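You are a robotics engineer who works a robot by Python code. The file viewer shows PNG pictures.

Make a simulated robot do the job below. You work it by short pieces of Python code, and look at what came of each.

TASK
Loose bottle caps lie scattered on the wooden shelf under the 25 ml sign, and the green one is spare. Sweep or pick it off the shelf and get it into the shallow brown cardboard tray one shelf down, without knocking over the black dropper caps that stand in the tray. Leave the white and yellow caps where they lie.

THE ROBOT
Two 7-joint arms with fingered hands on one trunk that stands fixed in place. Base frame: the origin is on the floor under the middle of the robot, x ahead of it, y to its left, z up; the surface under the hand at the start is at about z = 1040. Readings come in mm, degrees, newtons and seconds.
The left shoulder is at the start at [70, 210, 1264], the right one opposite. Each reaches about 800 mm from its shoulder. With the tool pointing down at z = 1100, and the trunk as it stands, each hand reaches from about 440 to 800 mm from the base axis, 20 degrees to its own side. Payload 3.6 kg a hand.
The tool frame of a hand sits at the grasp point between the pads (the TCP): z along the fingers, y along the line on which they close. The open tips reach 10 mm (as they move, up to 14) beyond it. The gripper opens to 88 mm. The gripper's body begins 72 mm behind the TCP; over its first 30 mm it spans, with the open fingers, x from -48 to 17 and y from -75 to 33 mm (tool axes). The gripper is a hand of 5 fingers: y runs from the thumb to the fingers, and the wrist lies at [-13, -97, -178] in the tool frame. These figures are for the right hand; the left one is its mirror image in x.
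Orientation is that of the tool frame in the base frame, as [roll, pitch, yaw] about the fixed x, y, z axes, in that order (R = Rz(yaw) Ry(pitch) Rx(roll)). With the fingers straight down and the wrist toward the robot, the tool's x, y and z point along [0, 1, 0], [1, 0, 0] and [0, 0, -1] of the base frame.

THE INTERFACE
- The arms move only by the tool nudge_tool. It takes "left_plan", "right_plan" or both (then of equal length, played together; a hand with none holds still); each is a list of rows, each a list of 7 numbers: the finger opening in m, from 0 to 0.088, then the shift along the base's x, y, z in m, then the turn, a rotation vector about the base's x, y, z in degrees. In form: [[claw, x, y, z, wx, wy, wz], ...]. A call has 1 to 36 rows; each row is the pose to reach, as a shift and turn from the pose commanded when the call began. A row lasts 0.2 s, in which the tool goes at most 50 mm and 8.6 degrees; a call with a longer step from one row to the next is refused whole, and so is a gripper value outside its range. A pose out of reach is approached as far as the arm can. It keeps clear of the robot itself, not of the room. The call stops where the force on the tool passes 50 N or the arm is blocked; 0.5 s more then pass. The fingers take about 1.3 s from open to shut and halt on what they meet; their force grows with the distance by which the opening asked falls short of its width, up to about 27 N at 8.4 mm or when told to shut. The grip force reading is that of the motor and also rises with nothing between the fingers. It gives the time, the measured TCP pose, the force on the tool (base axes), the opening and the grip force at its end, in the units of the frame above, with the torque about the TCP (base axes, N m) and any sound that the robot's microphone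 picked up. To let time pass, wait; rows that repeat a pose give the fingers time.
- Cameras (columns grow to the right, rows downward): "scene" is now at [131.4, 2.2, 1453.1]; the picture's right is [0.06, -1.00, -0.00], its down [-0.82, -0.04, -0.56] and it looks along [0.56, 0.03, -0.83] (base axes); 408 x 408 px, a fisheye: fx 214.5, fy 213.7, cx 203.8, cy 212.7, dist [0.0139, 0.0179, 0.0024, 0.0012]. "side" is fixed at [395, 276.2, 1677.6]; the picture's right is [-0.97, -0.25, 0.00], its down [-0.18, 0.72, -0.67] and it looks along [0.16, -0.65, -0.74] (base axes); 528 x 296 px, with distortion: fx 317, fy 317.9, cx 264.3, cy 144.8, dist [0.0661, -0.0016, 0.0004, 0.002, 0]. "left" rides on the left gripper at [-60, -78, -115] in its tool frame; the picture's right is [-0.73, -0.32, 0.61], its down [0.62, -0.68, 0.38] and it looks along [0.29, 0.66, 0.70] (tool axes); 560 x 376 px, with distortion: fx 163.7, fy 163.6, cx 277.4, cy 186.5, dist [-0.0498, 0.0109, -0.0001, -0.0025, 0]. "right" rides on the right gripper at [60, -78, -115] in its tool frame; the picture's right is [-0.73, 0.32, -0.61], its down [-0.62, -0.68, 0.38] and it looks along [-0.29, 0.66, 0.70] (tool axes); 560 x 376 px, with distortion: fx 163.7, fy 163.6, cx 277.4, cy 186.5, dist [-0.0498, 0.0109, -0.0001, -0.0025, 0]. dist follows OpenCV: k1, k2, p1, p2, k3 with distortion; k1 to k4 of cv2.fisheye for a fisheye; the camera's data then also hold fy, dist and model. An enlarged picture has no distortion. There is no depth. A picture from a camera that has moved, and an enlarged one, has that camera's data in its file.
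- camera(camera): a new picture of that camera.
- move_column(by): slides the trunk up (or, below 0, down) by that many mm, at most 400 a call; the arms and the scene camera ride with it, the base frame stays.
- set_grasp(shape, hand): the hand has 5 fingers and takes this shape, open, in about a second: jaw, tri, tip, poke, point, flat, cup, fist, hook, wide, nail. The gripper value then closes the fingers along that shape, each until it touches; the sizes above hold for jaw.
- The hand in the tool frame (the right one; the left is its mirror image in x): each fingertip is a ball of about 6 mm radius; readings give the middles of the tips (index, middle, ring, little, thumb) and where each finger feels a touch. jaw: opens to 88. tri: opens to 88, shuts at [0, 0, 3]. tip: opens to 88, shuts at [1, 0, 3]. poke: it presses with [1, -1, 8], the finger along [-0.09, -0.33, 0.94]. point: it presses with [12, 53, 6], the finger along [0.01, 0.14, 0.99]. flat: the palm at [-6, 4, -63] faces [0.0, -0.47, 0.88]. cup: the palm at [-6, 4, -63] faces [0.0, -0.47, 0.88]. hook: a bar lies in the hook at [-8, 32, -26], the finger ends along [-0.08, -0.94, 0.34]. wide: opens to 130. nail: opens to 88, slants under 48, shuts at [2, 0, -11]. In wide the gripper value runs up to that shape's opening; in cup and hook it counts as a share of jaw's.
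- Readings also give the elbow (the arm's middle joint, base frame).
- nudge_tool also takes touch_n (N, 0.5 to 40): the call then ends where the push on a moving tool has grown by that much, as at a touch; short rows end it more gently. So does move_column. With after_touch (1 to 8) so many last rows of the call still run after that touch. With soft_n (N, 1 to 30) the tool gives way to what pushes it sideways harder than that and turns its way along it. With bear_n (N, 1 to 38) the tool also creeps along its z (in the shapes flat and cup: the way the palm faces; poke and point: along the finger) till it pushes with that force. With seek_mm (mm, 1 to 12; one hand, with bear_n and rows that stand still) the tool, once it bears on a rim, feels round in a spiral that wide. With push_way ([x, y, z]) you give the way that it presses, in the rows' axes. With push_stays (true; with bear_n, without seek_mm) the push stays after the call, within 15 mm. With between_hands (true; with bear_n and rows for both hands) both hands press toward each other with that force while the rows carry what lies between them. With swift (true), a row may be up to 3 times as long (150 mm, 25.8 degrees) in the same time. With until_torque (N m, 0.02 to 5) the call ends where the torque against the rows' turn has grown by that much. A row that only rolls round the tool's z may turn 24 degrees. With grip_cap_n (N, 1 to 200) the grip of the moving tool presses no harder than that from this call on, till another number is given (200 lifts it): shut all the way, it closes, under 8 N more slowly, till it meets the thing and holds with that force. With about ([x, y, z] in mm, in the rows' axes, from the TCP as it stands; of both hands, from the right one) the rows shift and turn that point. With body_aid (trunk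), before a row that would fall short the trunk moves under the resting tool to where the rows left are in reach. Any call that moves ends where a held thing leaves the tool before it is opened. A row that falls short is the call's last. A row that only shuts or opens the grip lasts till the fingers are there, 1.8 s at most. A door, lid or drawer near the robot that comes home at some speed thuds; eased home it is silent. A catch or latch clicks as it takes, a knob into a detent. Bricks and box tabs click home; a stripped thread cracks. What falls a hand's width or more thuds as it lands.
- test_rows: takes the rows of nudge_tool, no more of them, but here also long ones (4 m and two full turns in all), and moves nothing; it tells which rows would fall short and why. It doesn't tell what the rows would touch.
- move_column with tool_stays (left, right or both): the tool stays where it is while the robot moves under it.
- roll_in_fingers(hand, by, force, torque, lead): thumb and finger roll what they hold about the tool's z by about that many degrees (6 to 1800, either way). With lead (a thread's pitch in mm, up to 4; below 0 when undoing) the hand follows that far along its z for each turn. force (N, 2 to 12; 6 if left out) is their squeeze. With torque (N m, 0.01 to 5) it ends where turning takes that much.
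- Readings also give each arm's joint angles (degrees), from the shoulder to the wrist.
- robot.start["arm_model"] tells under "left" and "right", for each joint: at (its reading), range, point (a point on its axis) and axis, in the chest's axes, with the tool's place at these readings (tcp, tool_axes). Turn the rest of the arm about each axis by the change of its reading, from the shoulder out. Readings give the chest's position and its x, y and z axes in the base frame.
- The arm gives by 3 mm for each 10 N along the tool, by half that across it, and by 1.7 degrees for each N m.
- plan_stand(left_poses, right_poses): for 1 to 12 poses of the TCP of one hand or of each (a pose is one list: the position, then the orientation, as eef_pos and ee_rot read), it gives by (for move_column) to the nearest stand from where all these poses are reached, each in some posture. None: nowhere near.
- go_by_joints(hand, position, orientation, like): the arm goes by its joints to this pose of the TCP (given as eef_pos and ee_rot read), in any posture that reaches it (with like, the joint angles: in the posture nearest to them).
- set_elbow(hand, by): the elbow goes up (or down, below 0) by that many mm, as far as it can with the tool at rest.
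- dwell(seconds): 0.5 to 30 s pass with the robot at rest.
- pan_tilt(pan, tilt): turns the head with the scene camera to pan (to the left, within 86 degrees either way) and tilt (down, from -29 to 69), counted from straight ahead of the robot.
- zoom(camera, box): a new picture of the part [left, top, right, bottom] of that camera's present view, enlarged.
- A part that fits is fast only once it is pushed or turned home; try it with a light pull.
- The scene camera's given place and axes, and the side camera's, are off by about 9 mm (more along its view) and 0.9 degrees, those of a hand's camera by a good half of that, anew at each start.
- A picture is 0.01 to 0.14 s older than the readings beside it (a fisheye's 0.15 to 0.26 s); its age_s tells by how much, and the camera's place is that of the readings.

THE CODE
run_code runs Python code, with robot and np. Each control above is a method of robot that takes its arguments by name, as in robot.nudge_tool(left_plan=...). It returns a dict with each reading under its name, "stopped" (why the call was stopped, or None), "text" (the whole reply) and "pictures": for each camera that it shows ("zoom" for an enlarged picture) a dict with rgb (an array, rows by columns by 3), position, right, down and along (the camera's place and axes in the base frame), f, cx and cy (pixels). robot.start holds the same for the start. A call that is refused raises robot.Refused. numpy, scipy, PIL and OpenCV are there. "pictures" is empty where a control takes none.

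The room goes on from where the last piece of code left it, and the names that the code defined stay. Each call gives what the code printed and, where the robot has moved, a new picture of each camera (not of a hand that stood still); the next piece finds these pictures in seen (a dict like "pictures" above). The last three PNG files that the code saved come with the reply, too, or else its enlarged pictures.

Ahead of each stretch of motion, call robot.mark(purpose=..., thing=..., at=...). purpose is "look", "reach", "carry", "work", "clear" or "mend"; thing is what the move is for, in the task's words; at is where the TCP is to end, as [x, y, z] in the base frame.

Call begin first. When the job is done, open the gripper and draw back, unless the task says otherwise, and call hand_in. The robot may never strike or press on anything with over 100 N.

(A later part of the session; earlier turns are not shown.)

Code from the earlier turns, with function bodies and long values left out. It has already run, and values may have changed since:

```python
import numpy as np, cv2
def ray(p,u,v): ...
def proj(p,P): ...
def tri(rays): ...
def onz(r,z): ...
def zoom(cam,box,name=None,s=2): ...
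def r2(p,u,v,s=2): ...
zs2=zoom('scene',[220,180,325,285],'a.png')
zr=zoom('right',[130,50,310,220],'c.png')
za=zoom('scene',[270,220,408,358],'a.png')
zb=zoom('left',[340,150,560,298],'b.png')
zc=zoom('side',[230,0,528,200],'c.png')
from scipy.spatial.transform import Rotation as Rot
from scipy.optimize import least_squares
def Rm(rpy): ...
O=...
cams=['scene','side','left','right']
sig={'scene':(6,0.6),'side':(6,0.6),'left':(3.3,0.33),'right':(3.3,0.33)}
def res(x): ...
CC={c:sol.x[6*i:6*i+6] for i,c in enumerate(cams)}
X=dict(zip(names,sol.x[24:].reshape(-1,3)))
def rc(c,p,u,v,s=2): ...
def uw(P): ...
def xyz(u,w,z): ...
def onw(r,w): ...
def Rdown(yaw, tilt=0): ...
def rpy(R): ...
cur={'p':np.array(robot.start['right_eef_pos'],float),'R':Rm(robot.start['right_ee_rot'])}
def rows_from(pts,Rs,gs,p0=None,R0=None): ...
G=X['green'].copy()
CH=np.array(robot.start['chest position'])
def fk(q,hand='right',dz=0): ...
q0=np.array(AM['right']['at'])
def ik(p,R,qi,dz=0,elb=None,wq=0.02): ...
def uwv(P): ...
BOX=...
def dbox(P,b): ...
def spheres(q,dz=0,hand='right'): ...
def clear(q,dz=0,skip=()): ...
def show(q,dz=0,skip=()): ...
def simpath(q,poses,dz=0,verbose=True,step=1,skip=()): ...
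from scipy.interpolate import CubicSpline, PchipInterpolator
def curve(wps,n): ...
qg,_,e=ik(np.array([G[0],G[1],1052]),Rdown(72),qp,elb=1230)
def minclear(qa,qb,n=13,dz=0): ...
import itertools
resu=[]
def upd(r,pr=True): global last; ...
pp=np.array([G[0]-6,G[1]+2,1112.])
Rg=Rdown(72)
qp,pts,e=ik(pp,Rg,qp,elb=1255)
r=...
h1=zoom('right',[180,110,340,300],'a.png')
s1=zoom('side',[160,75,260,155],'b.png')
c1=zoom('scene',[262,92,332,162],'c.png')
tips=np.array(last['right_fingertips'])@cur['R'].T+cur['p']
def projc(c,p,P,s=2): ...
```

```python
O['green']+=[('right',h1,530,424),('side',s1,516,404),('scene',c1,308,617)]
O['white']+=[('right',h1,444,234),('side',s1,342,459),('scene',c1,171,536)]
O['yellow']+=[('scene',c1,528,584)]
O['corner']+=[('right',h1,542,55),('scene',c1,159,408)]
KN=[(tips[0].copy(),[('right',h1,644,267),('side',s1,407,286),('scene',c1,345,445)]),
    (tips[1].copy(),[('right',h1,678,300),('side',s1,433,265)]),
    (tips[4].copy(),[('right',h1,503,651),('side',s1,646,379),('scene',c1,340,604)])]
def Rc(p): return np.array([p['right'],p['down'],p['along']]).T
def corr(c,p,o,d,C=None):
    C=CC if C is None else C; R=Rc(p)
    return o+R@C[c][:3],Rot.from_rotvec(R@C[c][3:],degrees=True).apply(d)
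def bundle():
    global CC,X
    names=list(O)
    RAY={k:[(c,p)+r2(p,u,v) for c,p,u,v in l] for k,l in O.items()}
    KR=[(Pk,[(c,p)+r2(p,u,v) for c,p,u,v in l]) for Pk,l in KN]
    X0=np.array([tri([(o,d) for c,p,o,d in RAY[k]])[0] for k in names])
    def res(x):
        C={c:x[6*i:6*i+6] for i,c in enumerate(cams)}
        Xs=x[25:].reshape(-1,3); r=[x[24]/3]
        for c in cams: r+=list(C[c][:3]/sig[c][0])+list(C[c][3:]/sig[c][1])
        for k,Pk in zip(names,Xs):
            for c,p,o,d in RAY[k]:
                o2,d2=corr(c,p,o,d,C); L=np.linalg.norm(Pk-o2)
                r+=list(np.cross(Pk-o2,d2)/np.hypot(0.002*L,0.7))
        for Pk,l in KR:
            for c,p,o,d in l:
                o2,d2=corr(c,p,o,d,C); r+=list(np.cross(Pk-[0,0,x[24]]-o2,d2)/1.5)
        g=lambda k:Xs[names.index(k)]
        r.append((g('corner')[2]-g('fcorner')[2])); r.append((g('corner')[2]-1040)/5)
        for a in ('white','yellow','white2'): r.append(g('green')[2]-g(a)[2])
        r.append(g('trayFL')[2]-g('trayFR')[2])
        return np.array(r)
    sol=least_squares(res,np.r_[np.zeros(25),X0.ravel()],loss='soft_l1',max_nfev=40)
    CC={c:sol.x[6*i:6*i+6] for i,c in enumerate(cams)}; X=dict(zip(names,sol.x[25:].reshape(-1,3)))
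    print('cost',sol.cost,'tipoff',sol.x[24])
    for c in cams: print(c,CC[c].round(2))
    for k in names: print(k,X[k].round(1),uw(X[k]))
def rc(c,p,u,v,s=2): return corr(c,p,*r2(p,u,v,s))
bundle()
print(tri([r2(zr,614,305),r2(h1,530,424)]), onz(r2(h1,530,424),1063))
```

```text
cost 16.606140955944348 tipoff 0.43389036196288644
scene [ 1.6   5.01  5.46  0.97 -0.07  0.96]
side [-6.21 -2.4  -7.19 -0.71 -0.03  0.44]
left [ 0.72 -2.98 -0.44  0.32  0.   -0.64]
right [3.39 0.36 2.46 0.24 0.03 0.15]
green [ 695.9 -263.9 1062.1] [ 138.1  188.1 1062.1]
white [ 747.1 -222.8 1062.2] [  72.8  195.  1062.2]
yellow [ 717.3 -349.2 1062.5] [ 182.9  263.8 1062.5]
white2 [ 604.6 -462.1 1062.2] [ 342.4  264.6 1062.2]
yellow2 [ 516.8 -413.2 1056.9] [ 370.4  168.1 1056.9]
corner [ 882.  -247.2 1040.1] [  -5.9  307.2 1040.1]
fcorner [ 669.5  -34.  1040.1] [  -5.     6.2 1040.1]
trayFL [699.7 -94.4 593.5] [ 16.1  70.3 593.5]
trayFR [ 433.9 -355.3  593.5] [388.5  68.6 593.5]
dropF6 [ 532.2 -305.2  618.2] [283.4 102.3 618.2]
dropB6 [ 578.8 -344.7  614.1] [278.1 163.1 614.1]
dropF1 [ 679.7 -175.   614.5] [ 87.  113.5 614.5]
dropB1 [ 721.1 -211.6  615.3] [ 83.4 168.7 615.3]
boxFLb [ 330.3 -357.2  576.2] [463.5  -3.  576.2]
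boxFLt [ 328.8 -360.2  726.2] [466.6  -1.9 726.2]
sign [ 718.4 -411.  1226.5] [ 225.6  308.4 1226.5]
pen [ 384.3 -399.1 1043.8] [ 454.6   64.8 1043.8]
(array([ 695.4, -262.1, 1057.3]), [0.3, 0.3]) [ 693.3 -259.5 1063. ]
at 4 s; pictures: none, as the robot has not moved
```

```python
Og=X['fcorner'].copy()
G=np.array([695.3,-262.8,1062.])
tg=np.array([G[0],G[1],1057.]); p0=cur['p']
fr=[(0.4,0.15,0.080),(0.8,0.35,0.074),(1,0.55,0.068),(1,0.75,0.068),(1,0.9,0.068),(1,1,0.068)]
pts_=[np.r_[p0[:2]+(tg[:2]-p0[:2])*a,p0[2]+(tg[2]-p0[2])*b] for a,b,g in fr]
rows=rows_from(pts_,[Rg]*6,[g for a,b,g in fr])
print(robot.test_rows(right_plan=rows)['text'])
robot.mark(purpose='reach',thing='green cap',at=[float(a) for a in tg])
r=robot.nudge_tool(right_plan=rows,touch_n=5); upd(r)
h2=zoom('right',[190,130,330,280],'a.png')
s2=zoom('side',[170,90,250,155],'b.png')
c2=zoom('scene',[262,102,332,172],'c.png')
```

```text
every row is in reach
right fingertips at the last pose, as now bent (base frame): [[744.0, -271.0, 1055.0], [740.0, -285.0, 1054.0], [683.0, -281.0, 1103.0], [679.0, -290.0, 1109.0], [647.0, -247.0, 1055.0]]
time: 6.9
left_eef_pos: [474.4, -20.7, 1291.1]
left_ee_rot: [-179.9, -0.1, 90.2]
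left_contact_force: [-0.3, -0.2, 1.0]
left_ft_torque: [0.03, -0.02, -0.04]
left_finger_gap: 87.5
left_grip_force: 0.0
left_shape: jaw
left_fingertips: [[-5.0, 49.4, 1.5], [9.4, 50.4, 3.7], [22.9, 49.9, 0.1], [36.3, 48.5, -15.9], [0.2, -50.1, 0.2]]
left_joint angles: [132.7, 17.6, -100.4, 101.7, -86.5, 80.5, -96.7]
left_elbow: [290.8, 276.2, 1468.3]
right_eef_pos: [696.1, -262.5, 1057.9]
right_ee_rot: [-179.8, -0.1, 72.0]
right_contact_force: [-0.6, -0.3, -0.2]
right_ft_torque: [0.02, -0.03, -0.02]
right_finger_gap: 68.3
right_grip_force: 0.0
right_shape: tri
right_fingertips: [[7.6, 38.9, 3.6], [-7.2, 40.6, 2.7], [-21.2, -6.0, -47.6], [-31.2, -7.2, -51.6], [-0.5, -40.0, 3.2]]
right_joint angles: [81.6, 36.5, -80.9, 68.3, 52.8, -67.9, 54.8]
right_elbow: [332.3, -374.1, 1233.6]
right joints allow a turn about the tool's z of: [60.0, -70.0]
trunk travel left (down, up): [-805.0, 135.0]
chest position: [3.8, -1.5, 1269.9]
chest axes: [[1.0, 0.0, -0.0033], [0.0, 1.0, 0.0008], [0.0033, -0.0008, 1.0]]
head pan, tilt: [3.2, 55.5]
tcp uw [ 142.   181.  1057.9] elbow uw [ 478.9    4.2 1233.6]
[ 82.  36. -81.  68.  53. -68.  55.] tcp [ 144.  176. 1061.] elb [ 476.   -0. 1236.] [(12, 'shelf', 'tip'), (69, 'wall', 'tip'), (97, 'divL', 'cam')]
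at 7 s; pictures: scene, right, side, a.png, b.png, c.png
```

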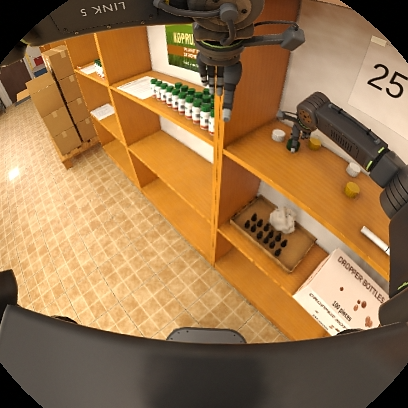

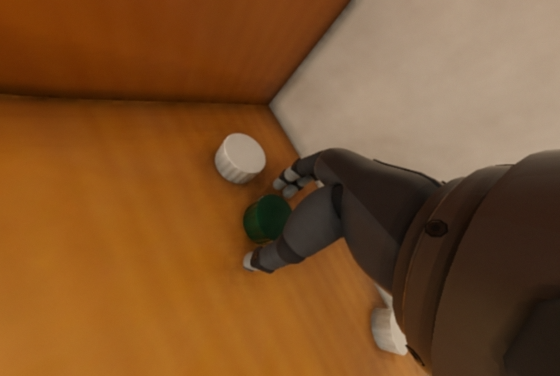

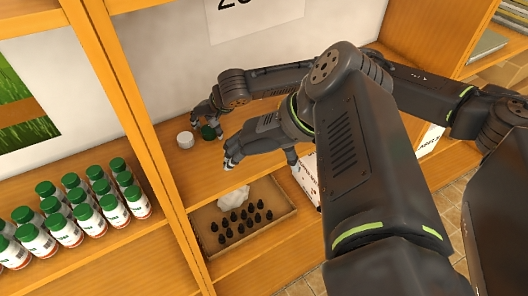

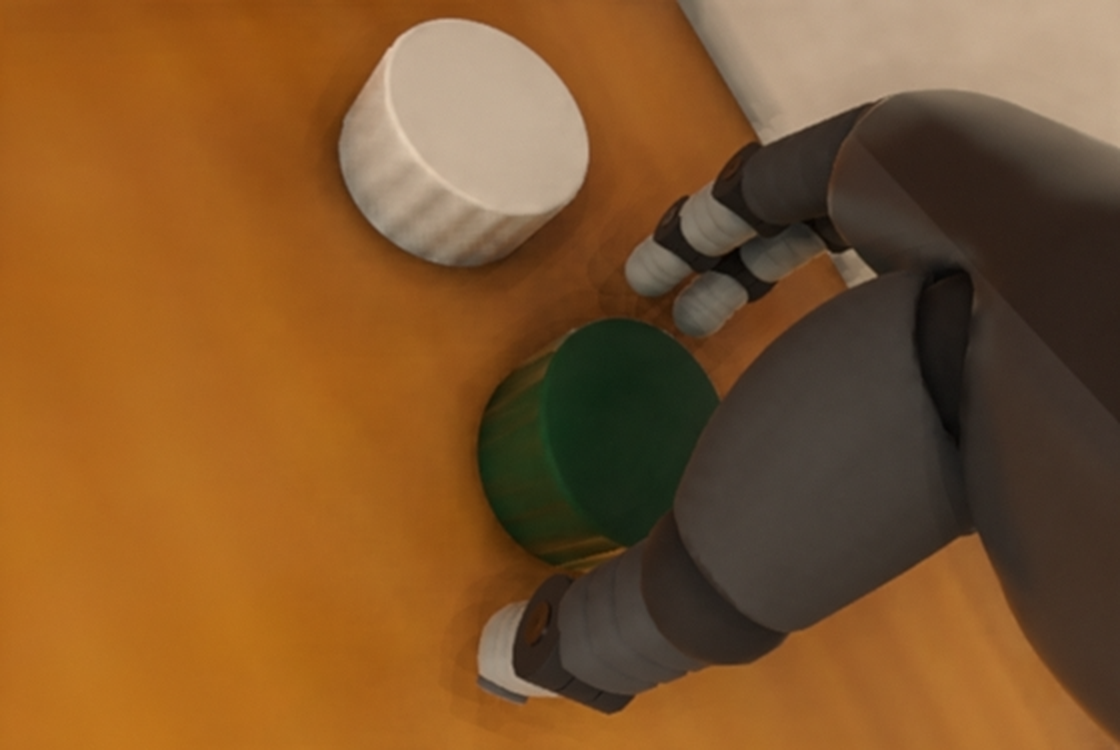

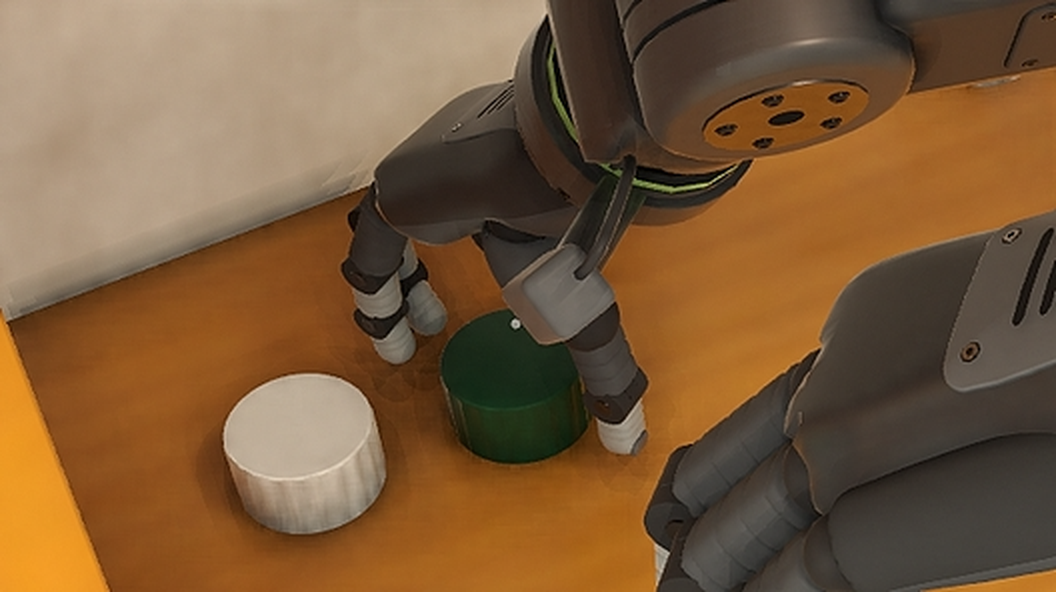

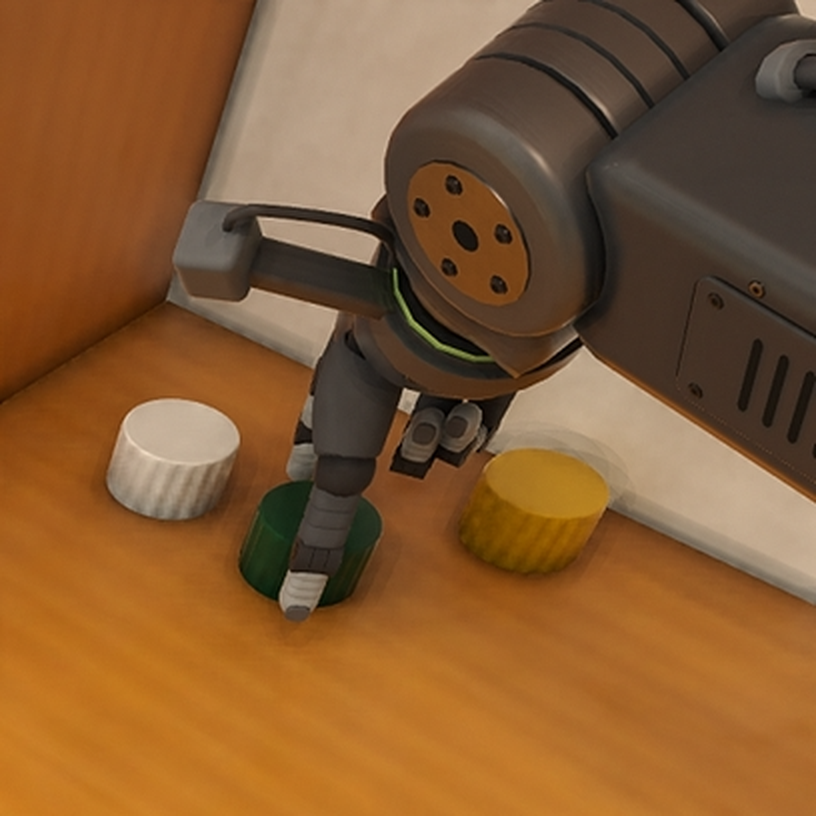

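```python
print(tri([rc('right',zr,603,229),rc('right',h1,444,234),rc('right',h2,488,116)]))
robot.mark(purpose='reach',thing='green cap',at=[695.3,-262.8,1053.0])
r=robot.nudge_tool(right_plan=[[0.060,0,0,-0.004,0,0,0],[0.0,0,0,-0.004,0,0,0]],grip_cap_n=10); upd(r)
h3=zoom('right',[190,130,330,280],'a.png')
s3=zoom('side',[170,90,250,155],'b.png')
```

```text
(array([ 748.6, -222.5, 1060.8]), [0.4, 0.6, 0.8])
time: 9.3
left_eef_pos: [474.4, -20.7, 1291.1]
left_ee_rot: [-179.9, -0.1, 90.2]
left_contact_force: [-1.0, 0.7, 0.6]
left_ft_torque: [-0.01, -0.01, 0.01]
left_finger_gap: 87.5
left_grip_force: 0.0
left_shape: jaw
left_fingertips: [[-5.0, 49.4, 1.5], [9.4, 50.4, 3.7], [22.9, 49.9, 0.1], [36.3, 48.5, -15.9], [0.2, -50.1, 0.2]]
left_joint angles: [132.7, 17.6, -100.4, 101.6, -86.5, 80.5, -96.7]
left_elbow: [290.8, 276.2, 1468.3]
right_eef_pos: [695.5, -262.6, 1052.2]
right_ee_rot: [-179.8, -0.1, 72.0]
right_contact_force: [-0.2, 0.2, -0.2]
right_ft_torque: [-0.02, 0.02, -0.04]
right_finger_gap: 34.6
right_grip_force: 10.0
right_shape: tri
right_fingertips: [[6.8, 21.8, 2.9], [-6.8, 22.1, 2.2], [-21.0, -6.2, -50.5], [-29.7, -6.8, -56.5], [-0.1, -26.1, 2.1]]
right_touch: [[6.2, 18.3, 2.9], [-6.1, 17.8, 3.2], -, -, [1.1, -22.2, 1.7]]
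right_joint angles: [81.1, 36.6, -80.9, 68.2, 52.5, -67.5, 54.9]
right_elbow: [330.9, -370.0, 1235.2]
right joints allow a turn about the tool's z of: [60.0, -70.0]
trunk travel left (down, up): [-805.0, 135.0]
chest position: [3.8, -1.5, 1269.9]
chest axes: [[1.0, 0.0, -0.0033], [0.0, 1.0, 0.0008], [0.0033, -0.0008, 1.0]]
head pan, tilt: [3.2, 55.5]
tcp uw [ 142.5  180.7 1052.2] elbow uw [ 477.1    0.3 1235.2]
[ 81.  37. -81.  68.  52. -68.  55.] tcp [ 146.  177. 1056.] elb [ 477.   -0. 1234.] [(7, 'shelf', 'tip'), (68, 'wall', 'tip'), (98, 'divL', 'cam')]
at 9 s; pictures: scene, right, side, a.png, b.png
```

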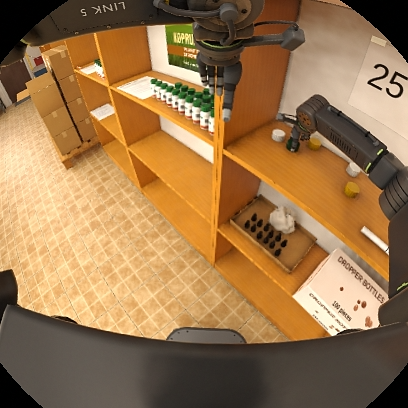

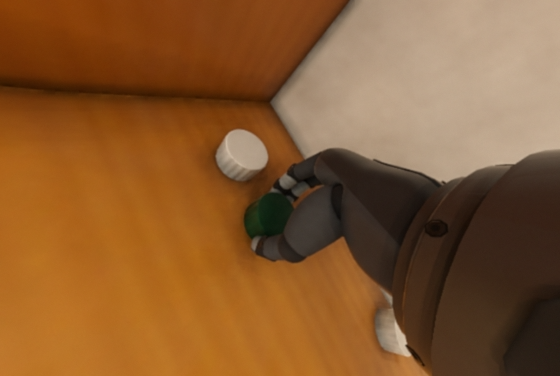

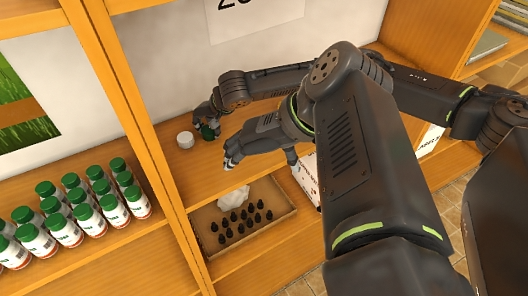

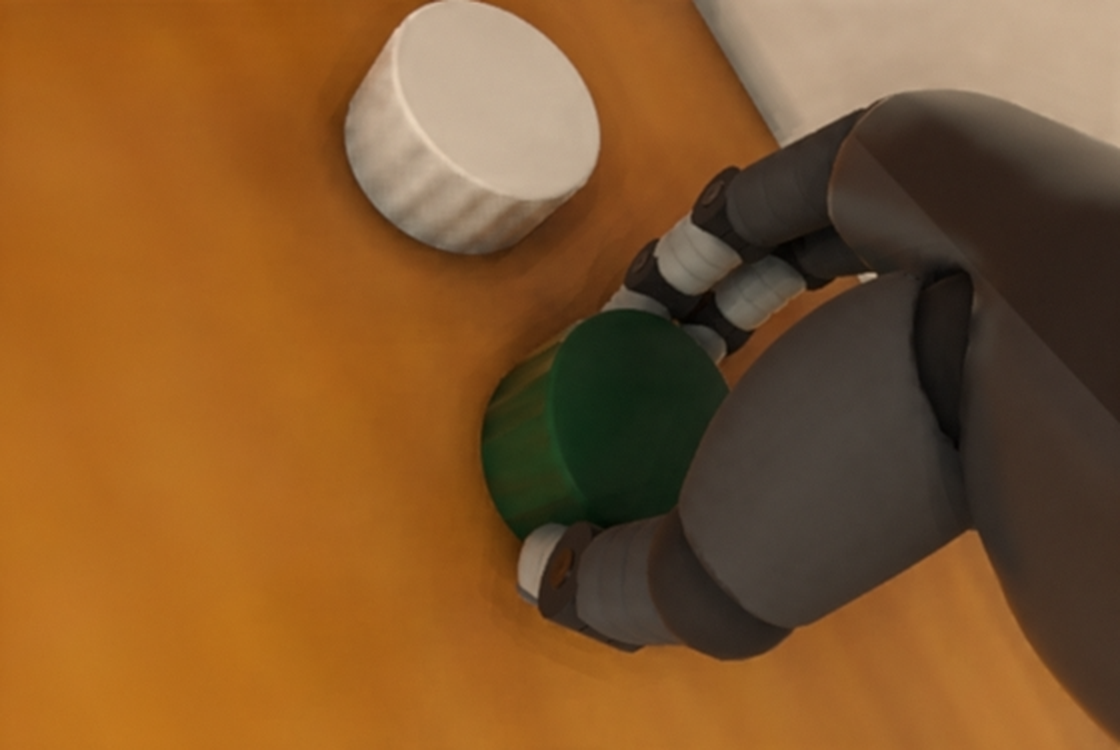

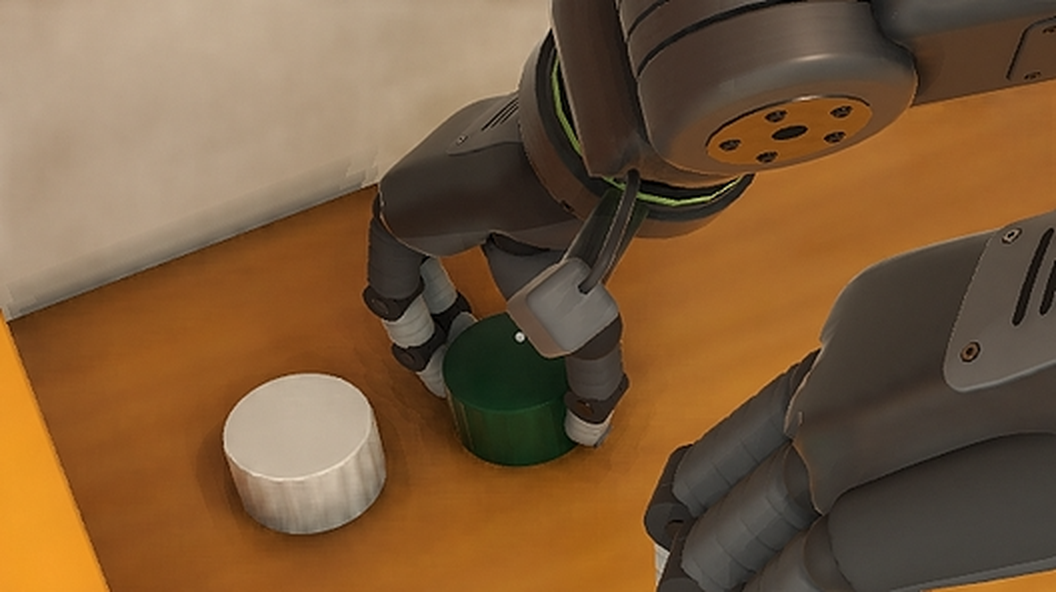

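```python
def path(wps,n,ease=True):
    wps=np.array(wps,float); d=np.r_[0,np.cumsum(np.linalg.norm(np.diff(wps[:,:3],axis=0),axis=1))]
    cs=PchipInterpolator(d,wps); t=np.linspace(0,1,n+1)[1:]
    s=0.45*t+0.55*(1-np.cos(np.pi*t))/2 if ease else t
    return cs(s*d[-1])
def mkrows(c,g):
    gs=[g]*len(c) if np.isscalar(g) else g
    return rows_from([xyz(*x[:3]) for x in c],[Rdown(x[3]) for x in c],gs)
u0=uw(cur['p'])
c=path([[u0[0],u0[1],u0[2],72],[u0[0]+2,u0[1]-3,1075,72],[160,130,1088,76],[205,30,1088,84],[256,-78,1075,92]],11)
print(c.round(0))
rows=mkrows(c,0.0)
print(robot.test_rows(right_plan=rows)['text'])
qA=simpath(cur['q'],[(xyz(*x[:3]),Rdown(x[3])) for x in c],dz=cur['dz'],step=2)
```

```text
[[ 144.  179. 1070.   72.]
 [ 148.  169. 1081.   73.]
 [ 157.  139. 1088.   75.]
 [ 169.  108. 1088.   78.]
 [ 183.   76. 1088.   80.]
 [ 199.   43. 1088.   83.]
 [ 214.   11. 1087.   85.]
 [ 228.  -19. 1085.   88.]
 [ 240.  -44. 1081.   90.]
 [ 249.  -64. 1078.   91.]
 [ 256.  -78. 1075.   92.]]
every row is in reach
right fingertips at the last pose, as now bent (base frame): [[454.0, -151.0, 1072.0], [455.0, -165.0, 1072.0], [427.0, -180.0, 1126.0], [426.0, -189.0, 1131.0], [406.0, -160.0, 1073.0]]
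0 [ 82.  36. -80.  67.  53. -69.  54.] tcp [ 144.  179. 1070.] elb [ 474.   -0. 1240.] [(21, 'shelf', 'tip'), (67, 'wall', 'tip'), (96, 'divL', 'cam')]
0 [ 83.  42. -80.  82.  54. -73.  58.] tcp [ 157.  139. 1088.] elb [ 504.    6. 1246.] [(39, 'shelf', 'tip'), (107, 'wall', 'hand'), (115, 'divL', 'cam')]
0 [ 82.  49. -80. 101.  53. -77.  63.] tcp [ 183.   76. 1088.] elb [ 542.    9. 1244.] [(39, 'shelf', 'tip'), (122, 'Ltip', 'cam'), (151, 'divL', 'cam')]
0 [ 81.  54. -80. 118.  52. -80.  69.] tcp [ 214.   11. 1087.] elb [ 572.    9. 1244.] [(38, 'shelf', 'tip'), (109, 'Ltip', 'cam'), (179, 'upper', 'elbow')]
0 [ 85.  58. -86. 131.  52. -81.  76.] tcp [ 240.  -44. 1081.] elb [ 587.    8. 1254.] [(35, 'shelf', 'tip'), (103, 'Ltip', 'cam'), (169, 'upper', 'elbow')]
0 [ 89.  58. -92. 138.  50. -81.  81.] tcp [ 256.  -78. 1075.] elb [ 591.    8. 1264.] [(49, 'shelf', 'tip'), (114, 'Ltip', 'cam'), (159, 'upper', 'elbow')]
at 9 s; pictures: scene, side
```

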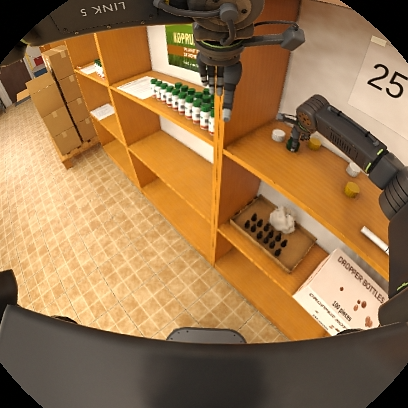

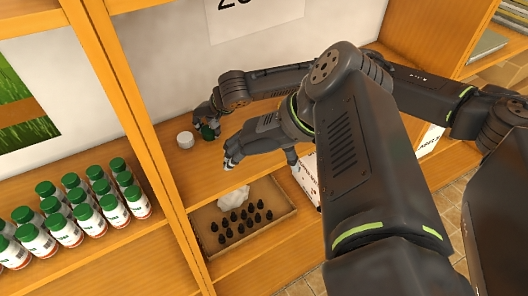

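```python
robot.mark(purpose='carry',thing='green cap',at=[float(a) for a in xyz(342,150,582)])
r=robot.nudge_tool(right_plan=rows); upd(r)
```

```text
time: 12.3
left_eef_pos: [474.7, -20.7, 1290.9]
left_ee_rot: [-179.9, -0.1, 90.2]
left_contact_force: [0.4, 0.4, -0.2]
left_ft_torque: [-0.01, 0.01, -0.02]
left_finger_gap: 87.5
left_grip_force: 0.2
left_shape: jaw
left_fingertips: [[-5.0, 49.4, 1.5], [9.4, 50.4, 3.7], [22.9, 49.9, 0.1], [36.3, 48.5, -15.9], [0.2, -50.1, 0.2]]
left_joint angles: [132.6, 17.5, -100.6, 101.6, -86.5, 80.3, -96.7]
left_elbow: [293.2, 274.9, 1468.3]
right_eef_pos: [432.7, -157.1, 1075.8]
right_ee_rot: [179.7, 0.4, 92.0]
right_contact_force: [0.6, 0.1, -0.5]
right_ft_torque: [-0.02, 0.0, -0.03]
right_finger_gap: 33.5
right_grip_force: 9.8
right_shape: tri
right_fingertips: [[6.7, 20.6, 3.0], [-7.3, 21.5, 3.0], [-20.7, -5.5, -54.6], [-30.4, -4.8, -59.6], [-0.1, -26.7, 2.8]]
right_touch: [[6.6, 18.2, 3.2], [-5.7, 18.4, 3.0], -, -, [1.1, -22.6, 2.8]]
right_joint angles: [108.7, 55.3, -114.0, 138.9, 52.0, -73.2, 89.7]
right_elbow: [261.4, -446.9, 1319.3]
right joints allow a turn about the tool's z of: [110.0, -170.0]
trunk travel left (down, up): [-805.0, 135.0]
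chest position: [3.2, -1.5, 1268.6]
chest axes: [[1.0, 0.0, -0.0028], [0.0, 1.0, 0.0008], [0.0028, -0.0008, 1.0]]
head pan, tilt: [3.2, 55.5]
tcp uw [ 254.9  -79.2 1075.8] elbow uw [ 580.5    6.1 1319.3]
[ 109.   55. -114.  139.   52.  -73.   90.] tcp [ 257.  -83. 1076.] elb [ 582.    4. 1320.] [(54, 'shelf', 'tip'), (103, 'upper', 'elbow'), (113, 'Ltip', 'cam')]
at 12 s; pictures: scene, right, side
```

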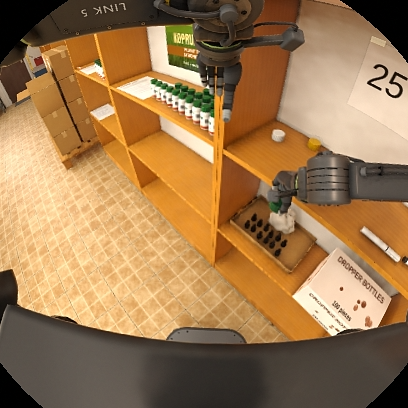

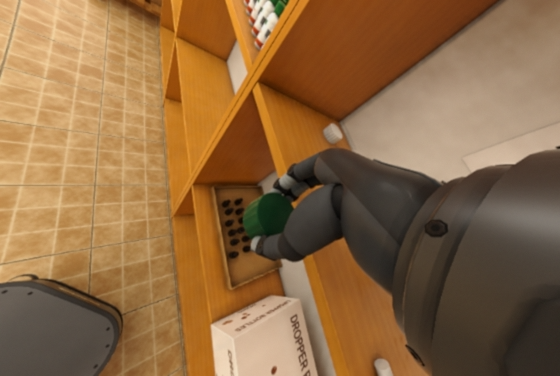

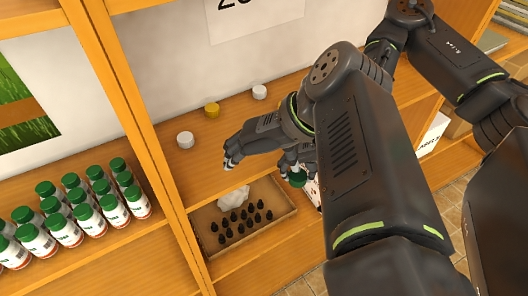

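```python
h4=zoom('right',[165,170,305,300],'a.png')
h5=zoom('right',[170,270,330,376],'b.png')
h6=zoom('right',[220,60,380,200],'c.png')
```

```text
at 12 s; pictures: a.png, b.png, c.png
```

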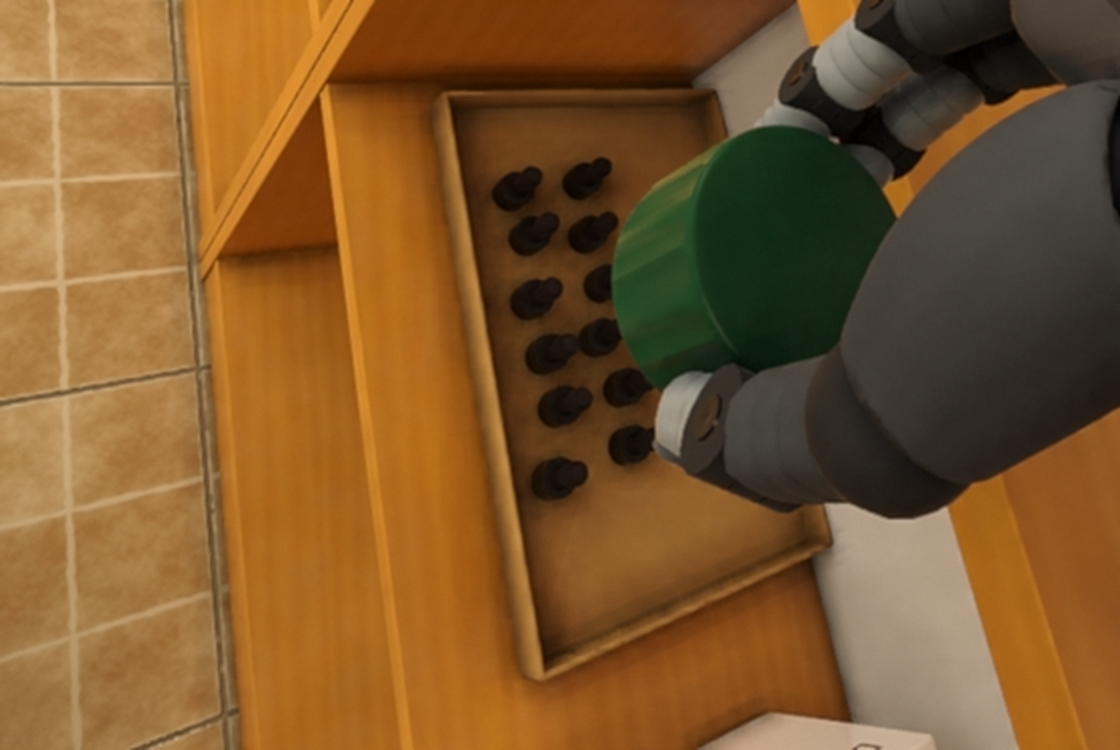

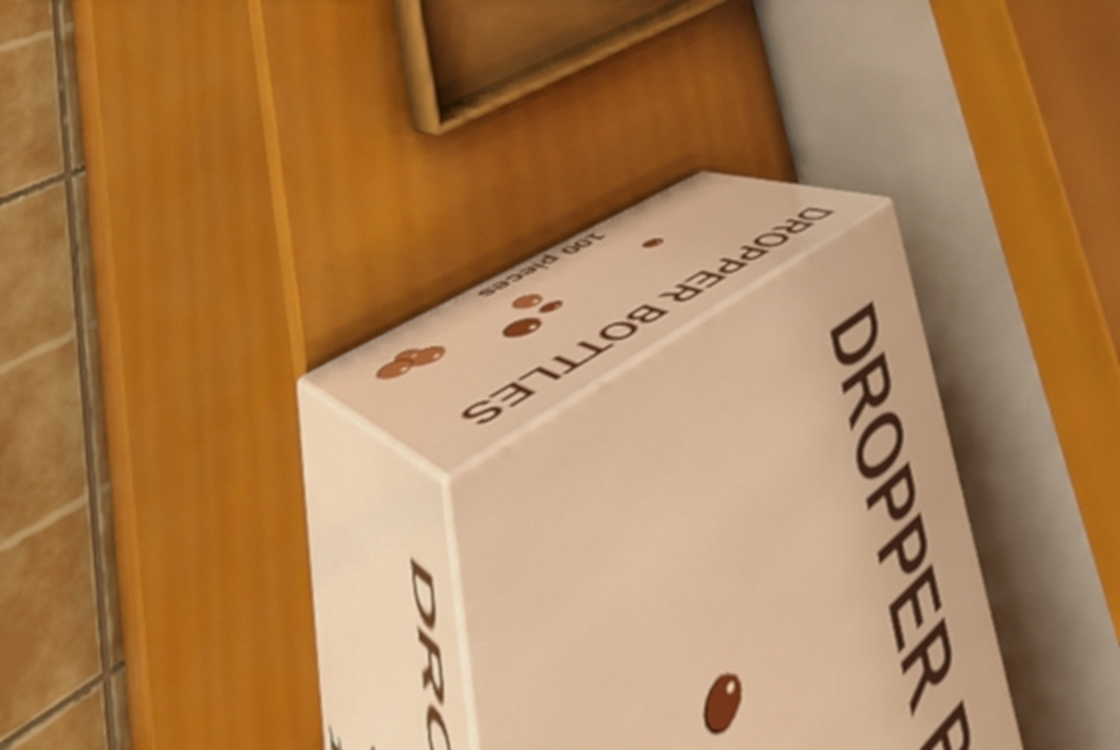

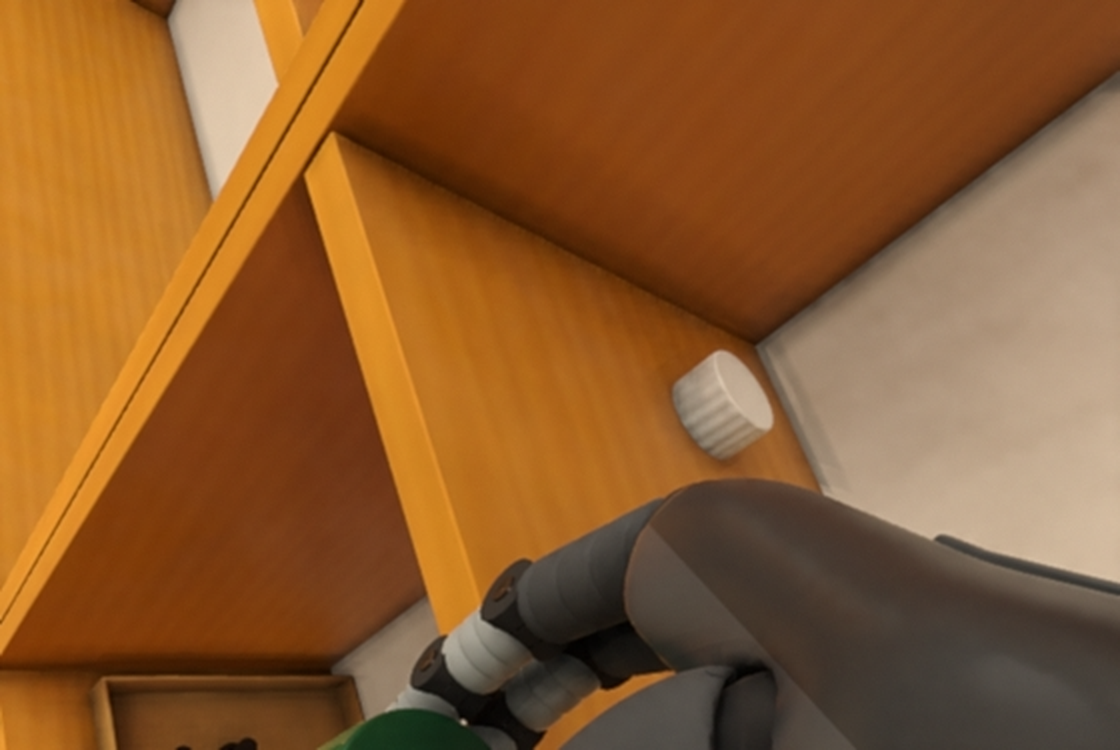

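```python
O['trayFL']+=[('right',h4,445,93)]
O['trayFR']+=[('right',h4,543,677)]
O['trayBR']=[('right',h4,830,543),('scene',zs2,717,440)]
O['trayBL']=[('right',h4,716,90),('scene',zs2,276,127)]
O['dropF6']+=[('right',h4,578,473)]
O['dropF1']+=[('right',h4,533,175)]
O['dropB1']+=[('right',h4,602,166)]
O['boxFLb']+=[('right',h5,298,383)]
O['boxFLt']+=[('right',h5,447,478)]
O['boxBLt']=[('right',h5,890,199),('scene',za,248,149)]
O['fcorner']+=[('right',h6,334,132)]
O['corner']+=[('right',h6,757,346)]
O['lowF']=[('right',h4,328,85),('left',zb,90,362)]
bundle()
print('edge',uw(onz(rc('right',zr,296,745),X['fcorner'][2])),uw(onz(rc('right',h5,1119,290),X['fcorner'][2])))
print('right corner',uw(onz(rc('side',zc,783,251),X['fcorner'][2])))
```

```text
cost 24.94199094310563 tipoff 1.2263069828249393
scene [ 3.23  6.03  4.86  0.95 -0.2   0.83]
side [-6.75 -1.88 -8.15 -0.69  0.02  0.28]
left [ 0.34 -3.   -1.54  0.18 -0.01 -0.65]
right [ 3.3   0.19  1.87  0.06 -0.12  0.51]
green [ 695.8 -263.6 1061.4] [ 142.9  181.5 1061.4]
white [ 747.4 -222.6 1061.4] [  77.4  188.8 1061.4]
yellow [ 717.6 -349.3 1061.7] [ 187.8  257.8 1061.7]
white2 [ 604.6 -462.2 1061.6] [ 347.5  258.4 1061.6]
yellow2 [ 515.2 -412.1 1057.6] [ 375.8  160.  1057.6]
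corner [ 882.8 -247.  1039.5] [  -1.5  301.4 1039.5]
fcorner [ 669.6  -33.  1039.5] [  -0.7   -0.7 1039.5]
trayFL [697.  -93.2 595.5] [ 22.2  61.4 595.5]
trayFR [ 433.2 -355.   595.5] [393.8  61.7 595.5]
dropF6 [ 530.8 -305.3  619.6] [289.5  95.  619.6]
dropB6 [ 577.2 -343.6  616.1] [283.5 154.9 616.1]
dropF1 [ 677.7 -173.9  615.3] [ 92.7 105.1 615.3]
dropB1 [ 718.7 -210.3  615.5] [ 89.2 159.9 615.5]
boxFLb [ 329.  -355.8  579.9] [468.4 -11.1 579.9]
boxFLt [ 328.1 -357.5  733.9] [470.2 -10.5 733.9]
sign [ 720.1 -412.4 1225. ] [ 230.4  304.4 1225. ]
pen [ 382.6 -397.2 1046. ] [ 459.5   56.1 1046. ]
trayBR [ 603.6 -528.5  582.7] [394.9 304.9 582.7]
trayBL [ 857.6 -256.7  601.6] [ 23.2 290.5 601.6]
boxBLt [ 487.3 -537.6  723.9] [483.9 229.5 723.9]
lowF [661.2 -33.8 570.8] [  5.8  -6.  570.8]
edge [ 399.    -1.7 1039.5] [ 376.8    5.4 1039.5]
right corner [ 870.7   -0.6 1039.5]
at 12 s; pictures: none, as the robot has not moved
```

```python
BOX['box']=([466,-13,572],[812,230,735]); BOX['low']=([0,-5,550],[865,300,572]); BOX['shelf']=([0,-2,1018],[870,300,1041]); BOX['divR']=([868,-5,0],[905,300,2000]); BOX['wall']=([0,301,0],[865,320,2000])
def clf(q,dz=0,skip=()):
    S=spheres(q,dz); Pp=np.array([s[1] for s in S]); r=np.array([s[2] for s in S]); Q=uwv(Pp)
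    return min((dbox(Q,b)-r).min() for k,b in BOX.items() if k not in skip)
qA=cur['q'].copy(); dz0=cur['dz']
for dz in (-150,-180,-210,-250):
  for w_ in (125,170):
    line=[]
    for elb in (840,860,880,900,920,940):
        q,pts,e=ik(xyz(343,w_,584),Rdown(48),np.array([30,45,-55,80,20,-60,85]),dz=dz,elb=elb)
        line.append((int(pts[3,2]),int(clf(q,dz,('low',))),int(q[5])))
    print(dz,w_,line)
from scipy.optimize import minimize
def evalB(x,ret=False):
    qB=np.array(x); pts,R=fk(qB,dz=dz0); t=uwv(pts[7])[0]
    m=min(clf(qA+(qB-qA)*a,dz0) for a in np.linspace(0.1,1,10))
    m2=min(clf(qB,dz0+d) for d in (-50,-90,-130,-200))
    tilt=np.degrees(np.arccos(-R[2,2])); yaw=rpy(R)[2]
    pen=max(0,t[0]-385)*.5+max(0,845-t[2])*.5+max(0,t[2]-900)*.5+max(0,tilt-8)*2+max(0,yaw-100)*.5+max(0,-125-t[1])*.5+max(0,qB[3]-141)*5+max(0,-76-qB[5])*5
    if ret: return m,m2,t,tilt,yaw,uw(pts[3])
    return -min(m,m2)+pen
s=minimize(evalB,[-15,68,-34,139,6,-59,57],method='Nelder-Mead',options=dict(maxfev=900,initial_simplex=np.array([-15,68,-34,139,6,-59,57.])+np.vstack([np.zeros(7),np.eye(7)*5])))
print(s.x.round(1),evalB(s.x,True))
for a in np.linspace(0,1,11): show(qA+(s.x-qA)*a,dz0)
```

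```text
-150 125 [(842, 19, -57), (861, 20, -57), (880, 25, -57), (900, 28, -56), (919, 33, -55), (938, 25, -53)]
-150 170 [(845, 22, -50), (862, 23, -51), (881, 28, -51), (900, 32, -50), (919, 36, -48), (938, 24, -46)]
-180 125 [(841, 11, -62), (860, 17, -62), (880, 22, -61), (899, 27, -60), (919, 32, -58), (938, 18, -56)]
-180 170 [(841, 13, -57), (860, 19, -56), (880, 26, -55), (899, 30, -53), (919, 34, -51), (938, 18, -49)]
-210 125 [(840, 8, -66), (860, 16, -65), (879, 21, -64), (899, 26, -62), (918, 31, -60), (938, 16, -58)]
-210 170 [(840, 10, -61), (860, 17, -60), (879, 24, -58), (899, 28, -56), (918, 33, -54), (938, 15, -51)]
-250 125 [(840, 8, -70), (859, 15, -68), (879, 20, -67), (898, 25, -64), (918, 31, -62), (937, 15, -60)]
-250 170 [(840, 9, -65), (859, 16, -63), (879, 22, -61), (898, 27, -58), (918, 32, -56), (937, 15, -53)]
[-16.9  68.7 -34.3 141.   -1.9 -52.6  71.3] (np.float64(41.72032395240544), np.float64(41.720323814222624), array([ 373.31153695, -124.99998015,  894.06595045]), np.float64(7.999995268062614), np.float64(98.02364680883024), array([ 756.7, -108.5, 1140.7]))
[ 109.   55. -114.  139.   52.  -73.   90.] tcp [ 257.  -83. 1076.] elb [ 582.    4. 1320.] [(52, 'shelf', 'tip'), (103, 'upper', 'elbow'), (113, 'Ltip', 'cam')]
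[  96.   57. -106.  139.   47.  -71.   88.] tcp [ 248. -103. 1053.] elb [ 583.    8. 1281.] [(58, 'shelf', 'tip'), (128, 'Ltip', 'cam'), (142, 'upper', 'elbow')]
[ 84.  58. -98. 139.  41. -69.  86.] tcp [ 243. -118. 1033.] elb [ 590.    7. 1244.] [(71, 'shelf', 'tip'), (145, 'Ltip', 'cam'), (179, 'upper', 'elbow')]
[ 71.  59. -90. 140.  36. -67.  84.] tcp [ 243. -130. 1014.] elb [ 603.    0. 1210.] [(72, 'shelf', 'hand'), (163, 'Ltip', 'cam'), (200, 'divR', 'elbow')]
[ 58.  61. -82. 140.  30. -65.  82.] tcp [ 247. -136.  996.] elb [ 620.  -11. 1180.] [(72, 'shelf', 'hand'), (183, 'Ltip', 'cam'), (183, 'divR', 'elbow')]
[ 46.  62. -74. 140.  25. -63.  80.] tcp [ 257. -138.  978.] elb [ 641.  -25. 1157.] [(53, 'shelf', 'elbow'), (163, 'divR', 'elbow'), (205, 'Ltip', 'cam')]
[ 33.  63. -66. 140.  20. -61.  79.] tcp [ 272. -137.  960.] elb [ 664.  -42. 1140.] [(42, 'shelf', 'elbow'), (142, 'divR', 'elbow'), (230, 'Ltip', 'cam')]
[ 21.  65. -58. 140.  14. -59.  77.] tcp [ 292. -134.  942.] elb [ 689.  -60. 1131.] [(42, 'shelf', 'elbow'), (122, 'divR', 'elbow'), (256, 'Ltip', 'cam')]
[  8.  66. -50. 141.   9. -57.  75.] tcp [ 316. -130.  924.] elb [ 713.  -77. 1128.] [(50, 'shelf', 'elbow'), (106, 'divR', 'elbow'), (254, 'box', 'tip')]
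[ -4.  67. -42. 141.   3. -55.  73.] tcp [ 343. -127.  908.] elb [ 736.  -94. 1132.] [(64, 'shelf', 'elbow'), (94, 'divR', 'elbow'), (229, 'box', 'tip')]
[-17.  69. -34. 141.  -2. -53.  71.] tcp [ 373. -125.  894.] elb [ 757. -108. 1141.] [(81, 'shelf', 'elbow'), (87, 'divR', 'elbow'), (203, 'box', 'tip')]
at 12 s; pictures: none, as the robot has not moved
```

```python
qB0=s.x.copy()
for B,yaw,elb in (((378,-112,870),92,1130),((385,-115,860),90,1128)):
    qB,pts,e=ik(xyz(*B),Rdown(yaw),qB0,dz=dz0,elb=elb); print('B',e,qB.round(0),minclear(qA,qB,15,dz0),min(clear(qB,dz0+d)[0] for d in (-50,-80,-110,-140,-170)))
    for d in (-175,-200):
        dz=dz0+d
        c=path([[B[0],B[1],B[2]+d,yaw],[355,0,668,68],[344,110,645,50],[343,150,620,48],[343,150,584,48]],10,False)
        simpath(qB,[(xyz(*x[:3]),Rdown(x[3])) for x in c],dz=dz,step=2,skip=('tip',)); print()
```

```text
B 0.015728021805789315 [  2.  67. -53. 137.  -0. -65.  75.] (41, 'shelf', 'elbow') (21, 'shelf', 'elbow')
0 [  4.  65. -51. 133.   3. -67.  77.] tcp [371. -82. 688.] elb [718. -88. 944.] [(49, 'shelf', 'elbow'), (73, 'box', 'hand'), (106, 'divR', 'elbow')]
0 [  8.  60. -47. 122.   7. -70.  80.] tcp [358. -22. 673.] elb [697. -87. 924.] [(50, 'box', 'hand'), (61, 'shelf', 'elbow'), (124, 'divR', 'elbow')]
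0 [ 13.  54. -44. 110.  10. -71.  81.] tcp [350.  39. 661.] elb [671. -84. 908.] [(55, 'box', 'hand'), (72, 'shelf', 'elbow'), (119, 'low', 'hand')]
0 [ 19.  49. -43.  96.  12. -71.  81.] tcp [344. 100. 648.] elb [639. -79. 896.] [(63, 'box', 'hand'), (79, 'shelf', 'elbow'), (106, 'low', 'hand')]
0 [ 24.  44. -43.  79.  12. -62.  78.] tcp [343. 150. 616.] elb [606. -76. 887.] [(45, 'box', 'fore'), (75, 'low', 'hand'), (85, 'shelf', 'elbow')]
0 [ 24.  40. -44.  72.  10. -57.  78.] tcp [343. 150. 584.] elb [593. -84. 876.] [(24, 'box', 'fore'), (42, 'low', 'hand'), (98, 'shelf', 'elbow')]

0 [  4.  65. -50. 134.   4. -68.  77.] tcp [370. -82. 670.] elb [719. -86. 922.] [(62, 'shelf', 'elbow'), (67, 'box', 'hand'), (105, 'divR', 'elbow')]
0 [  9.  61. -46. 125.  10. -72.  80.] tcp [358. -21. 669.] elb [699. -81. 908.] [(49, 'box', 'hand'), (70, 'shelf', 'elbow'), (120, 'divR', 'elbow')]
0 [ 14.  56. -43. 114.  13. -75.  81.] tcp [350.  41. 664.] elb [674. -77. 894.] [(55, 'box', 'hand'), (80, 'shelf', 'elbow'), (122, 'low', 'hand')]
0 [ 20.  51. -42. 100.  14. -74.  80.] tcp [344. 101. 648.] elb [644. -72. 880.] [(61, 'box', 'fore'), (90, 'shelf', 'elbow'), (106, 'low', 'hand')]
0 [ 24.  46. -42.  84.  14. -66.  77.] tcp [343. 150. 616.] elb [615. -70. 871.] [(40, 'box', 'fore'), (74, 'low', 'hand'), (97, 'shelf', 'elbow')]
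0 [ 24.  43. -43.  77.  12. -61.  78.] tcp [343. 150. 584.] elb [603. -78. 860.] [(17, 'box', 'fore'), (42, 'low', 'hand'), (105, 'wall', 'hand')]

B 0.017303999411214434 [  1.  67. -54. 137.  -3. -65.  78.] (40, 'shelf', 'elbow') (24, 'shelf', 'elbow')
0 [  3.  65. -52. 132.   1. -67.  79.] tcp [375. -85. 681.] elb [719. -89. 943.] [(50, 'shelf', 'elbow'), (69, 'box', 'hand'), (106, 'divR', 'elbow')]
0 [  9.  60. -48. 122.   7. -69.  81.] tcp [359. -24. 672.] elb [697. -85. 926.] [(49, 'box', 'hand'), (59, 'shelf', 'elbow'), (124, 'divR', 'elbow')]
0 [ 14.  55. -45. 111.  10. -71.  82.] tcp [350.  38. 662.] elb [672. -82. 911.] [(55, 'box', 'hand'), (69, 'shelf', 'elbow'), (120, 'low', 'hand')]
0 [ 20.  49. -44.  96.  12. -71.  82.] tcp [344.  99. 648.] elb [639. -77. 898.] [(63, 'box', 'hand'), (76, 'shelf', 'elbow'), (106, 'low', 'hand')]
0 [ 25.  44. -44.  79.  13. -62.  78.] tcp [343. 150. 617.] elb [606. -75. 889.] [(46, 'box', 'fore'), (75, 'low', 'hand'), (83, 'shelf', 'elbow')]
0 [ 25.  40. -45.  72.  10. -57.  79.] tcp [343. 150. 584.] elb [593. -82. 878.] [(25, 'box', 'fore'), (42, 'low', 'hand'), (96, 'shelf', 'elbow')]

0 [  4.  65. -52. 134.   2. -68.  79.] tcp [375. -85. 665.] elb [720. -87. 922.] [(63, 'shelf', 'elbow'), (66, 'box', 'hand'), (104, 'divR', 'elbow')]
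0 [ 10.  62. -47. 126.   9. -72.  80.] tcp [359. -24. 668.] elb [700. -80. 910.] [(48, 'box', 'hand'), (68, 'shelf', 'elbow'), (119, 'divR', 'elbow')]
0 [ 15.  57. -44. 115.  13. -75.  81.] tcp [350.  38. 664.] elb [676. -75. 897.] [(55, 'box', 'hand'), (76, 'shelf', 'elbow'), (123, 'low', 'hand')]
0 [ 20.  51. -43. 100.  15. -74.  81.] tcp [344. 100. 648.] elb [644. -71. 883.] [(61, 'box', 'fore'), (87, 'shelf', 'elbow'), (107, 'low', 'hand')]
0 [ 25.  46. -43.  84.  15. -66.  77.] tcp [343. 150. 617.] elb [615. -69. 873.] [(41, 'box', 'fore'), (75, 'low', 'hand'), (95, 'shelf', 'elbow')]
0 [ 25.  43. -44.  77.  12. -61.  78.] tcp [343. 150. 584.] elb [604. -76. 861.] [(18, 'box', 'fore'), (42, 'low', 'hand'), (105, 'wall', 'hand')]
at 12 s; pictures: none, as the robot has not moved
```

```python
pts,R=fk(qB0,dz=dz0); pB=pts[7]; print(pB.round(1),rpy(R).round(1))
robot.mark(purpose='carry',thing='green cap',at=[float(a) for a in xyz(343,150,584)])
r=robot.go_by_joints(hand='right',position=[float(a) for a in pB],orientation=[float(a) for a in rpy(R)],like=[float(a) for a in qB0]); upd(r)
for d in (-40,-80,-110,-140,-175): print(d,clear(cur['q'],cur['dz']+d))
```

```text
[ 316.4 -207.9  894.1] [174.8  -6.1  98. ]
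time: 15.7
left_eef_pos: [474.3, -20.9, 1291.1]
left_ee_rot: [-179.9, -0.1, 90.2]
left_contact_force: [-0.4, 0.5, 1.2]
left_ft_torque: [-0.02, 0.01, -0.02]
left_finger_gap: 87.5
left_grip_force: 0.0
left_shape: jaw
left_fingertips: [[-5.0, 49.4, 1.5], [9.4, 50.4, 3.7], [22.9, 49.9, 0.1], [36.3, 48.5, -15.9], [0.2, -50.1, 0.2]]
left_joint angles: [132.4, 17.6, -100.5, 101.5, -86.7, 80.3, -96.8]
left_elbow: [294.8, 276.1, 1470.1]
right_eef_pos: [315.1, -208.3, 894.0]
right_ee_rot: [174.7, -6.0, 98.1]
right_contact_force: [0.2, -0.5, -0.5]
right_ft_torque: [0.03, -0.03, -0.03]
right_finger_gap: 33.3
right_grip_force: 10.4
right_shape: tri
right_fingertips: [[7.0, 22.2, 3.2], [-7.3, 21.5, 3.0], [-20.9, -4.3, -55.0], [-30.4, -4.8, -59.6], [0.6, -25.8, 2.3]]
right_touch: [[6.4, 17.7, 2.7], [-6.3, 17.8, 2.8], -, -, [0.5, -22.3, 3.1]]
right_joint angles: [-15.9, 69.1, -36.2, 141.4, -3.3, -53.1, 72.4]
right_elbow: [58.5, -491.2, 1139.4]
trunk travel left (down, up): [-805.0, 135.0]
chest position: [0.9, -2.5, 1270.6]
chest axes: [[1.0, 0.0, -0.0018], [0.0, 1.0, 0.0011], [0.0018, -0.0011, 1.0]]
head pan, tilt: [3.2, 55.5]
tcp uw [ 374.5 -125.6  894. ] elbow uw [ 755.9 -105.3 1139.4]
[-16.  69. -36. 141.  -3. -53.  72.] tcp [ 374. -128.  896.] elb [ 756. -107. 1144.] [(82, 'shelf', 'elbow'), (87, 'divR', 'elbow'), (206, 'box', 'tip')]
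-40 [(57, 'shelf', 'elbow'), (87, 'divR', 'elbow'), (176, 'box', 'tip')]
-80 [(42, 'shelf', 'elbow'), (87, 'divR', 'elbow'), (151, 'box', 'tip')]
-110 [(40, 'shelf', 'elbow'), (87, 'divR', 'elbow'), (136, 'box', 'tip')]
-140 [(41, 'shelf', 'elbow'), (87, 'divR', 'elbow'), (119, 'box', 'hand')]
-175 [(51, 'shelf', 'elbow'), (87, 'divR', 'elbow'), (103, 'box', 'hand')]
at 16 s; pictures: scene, right, side
```

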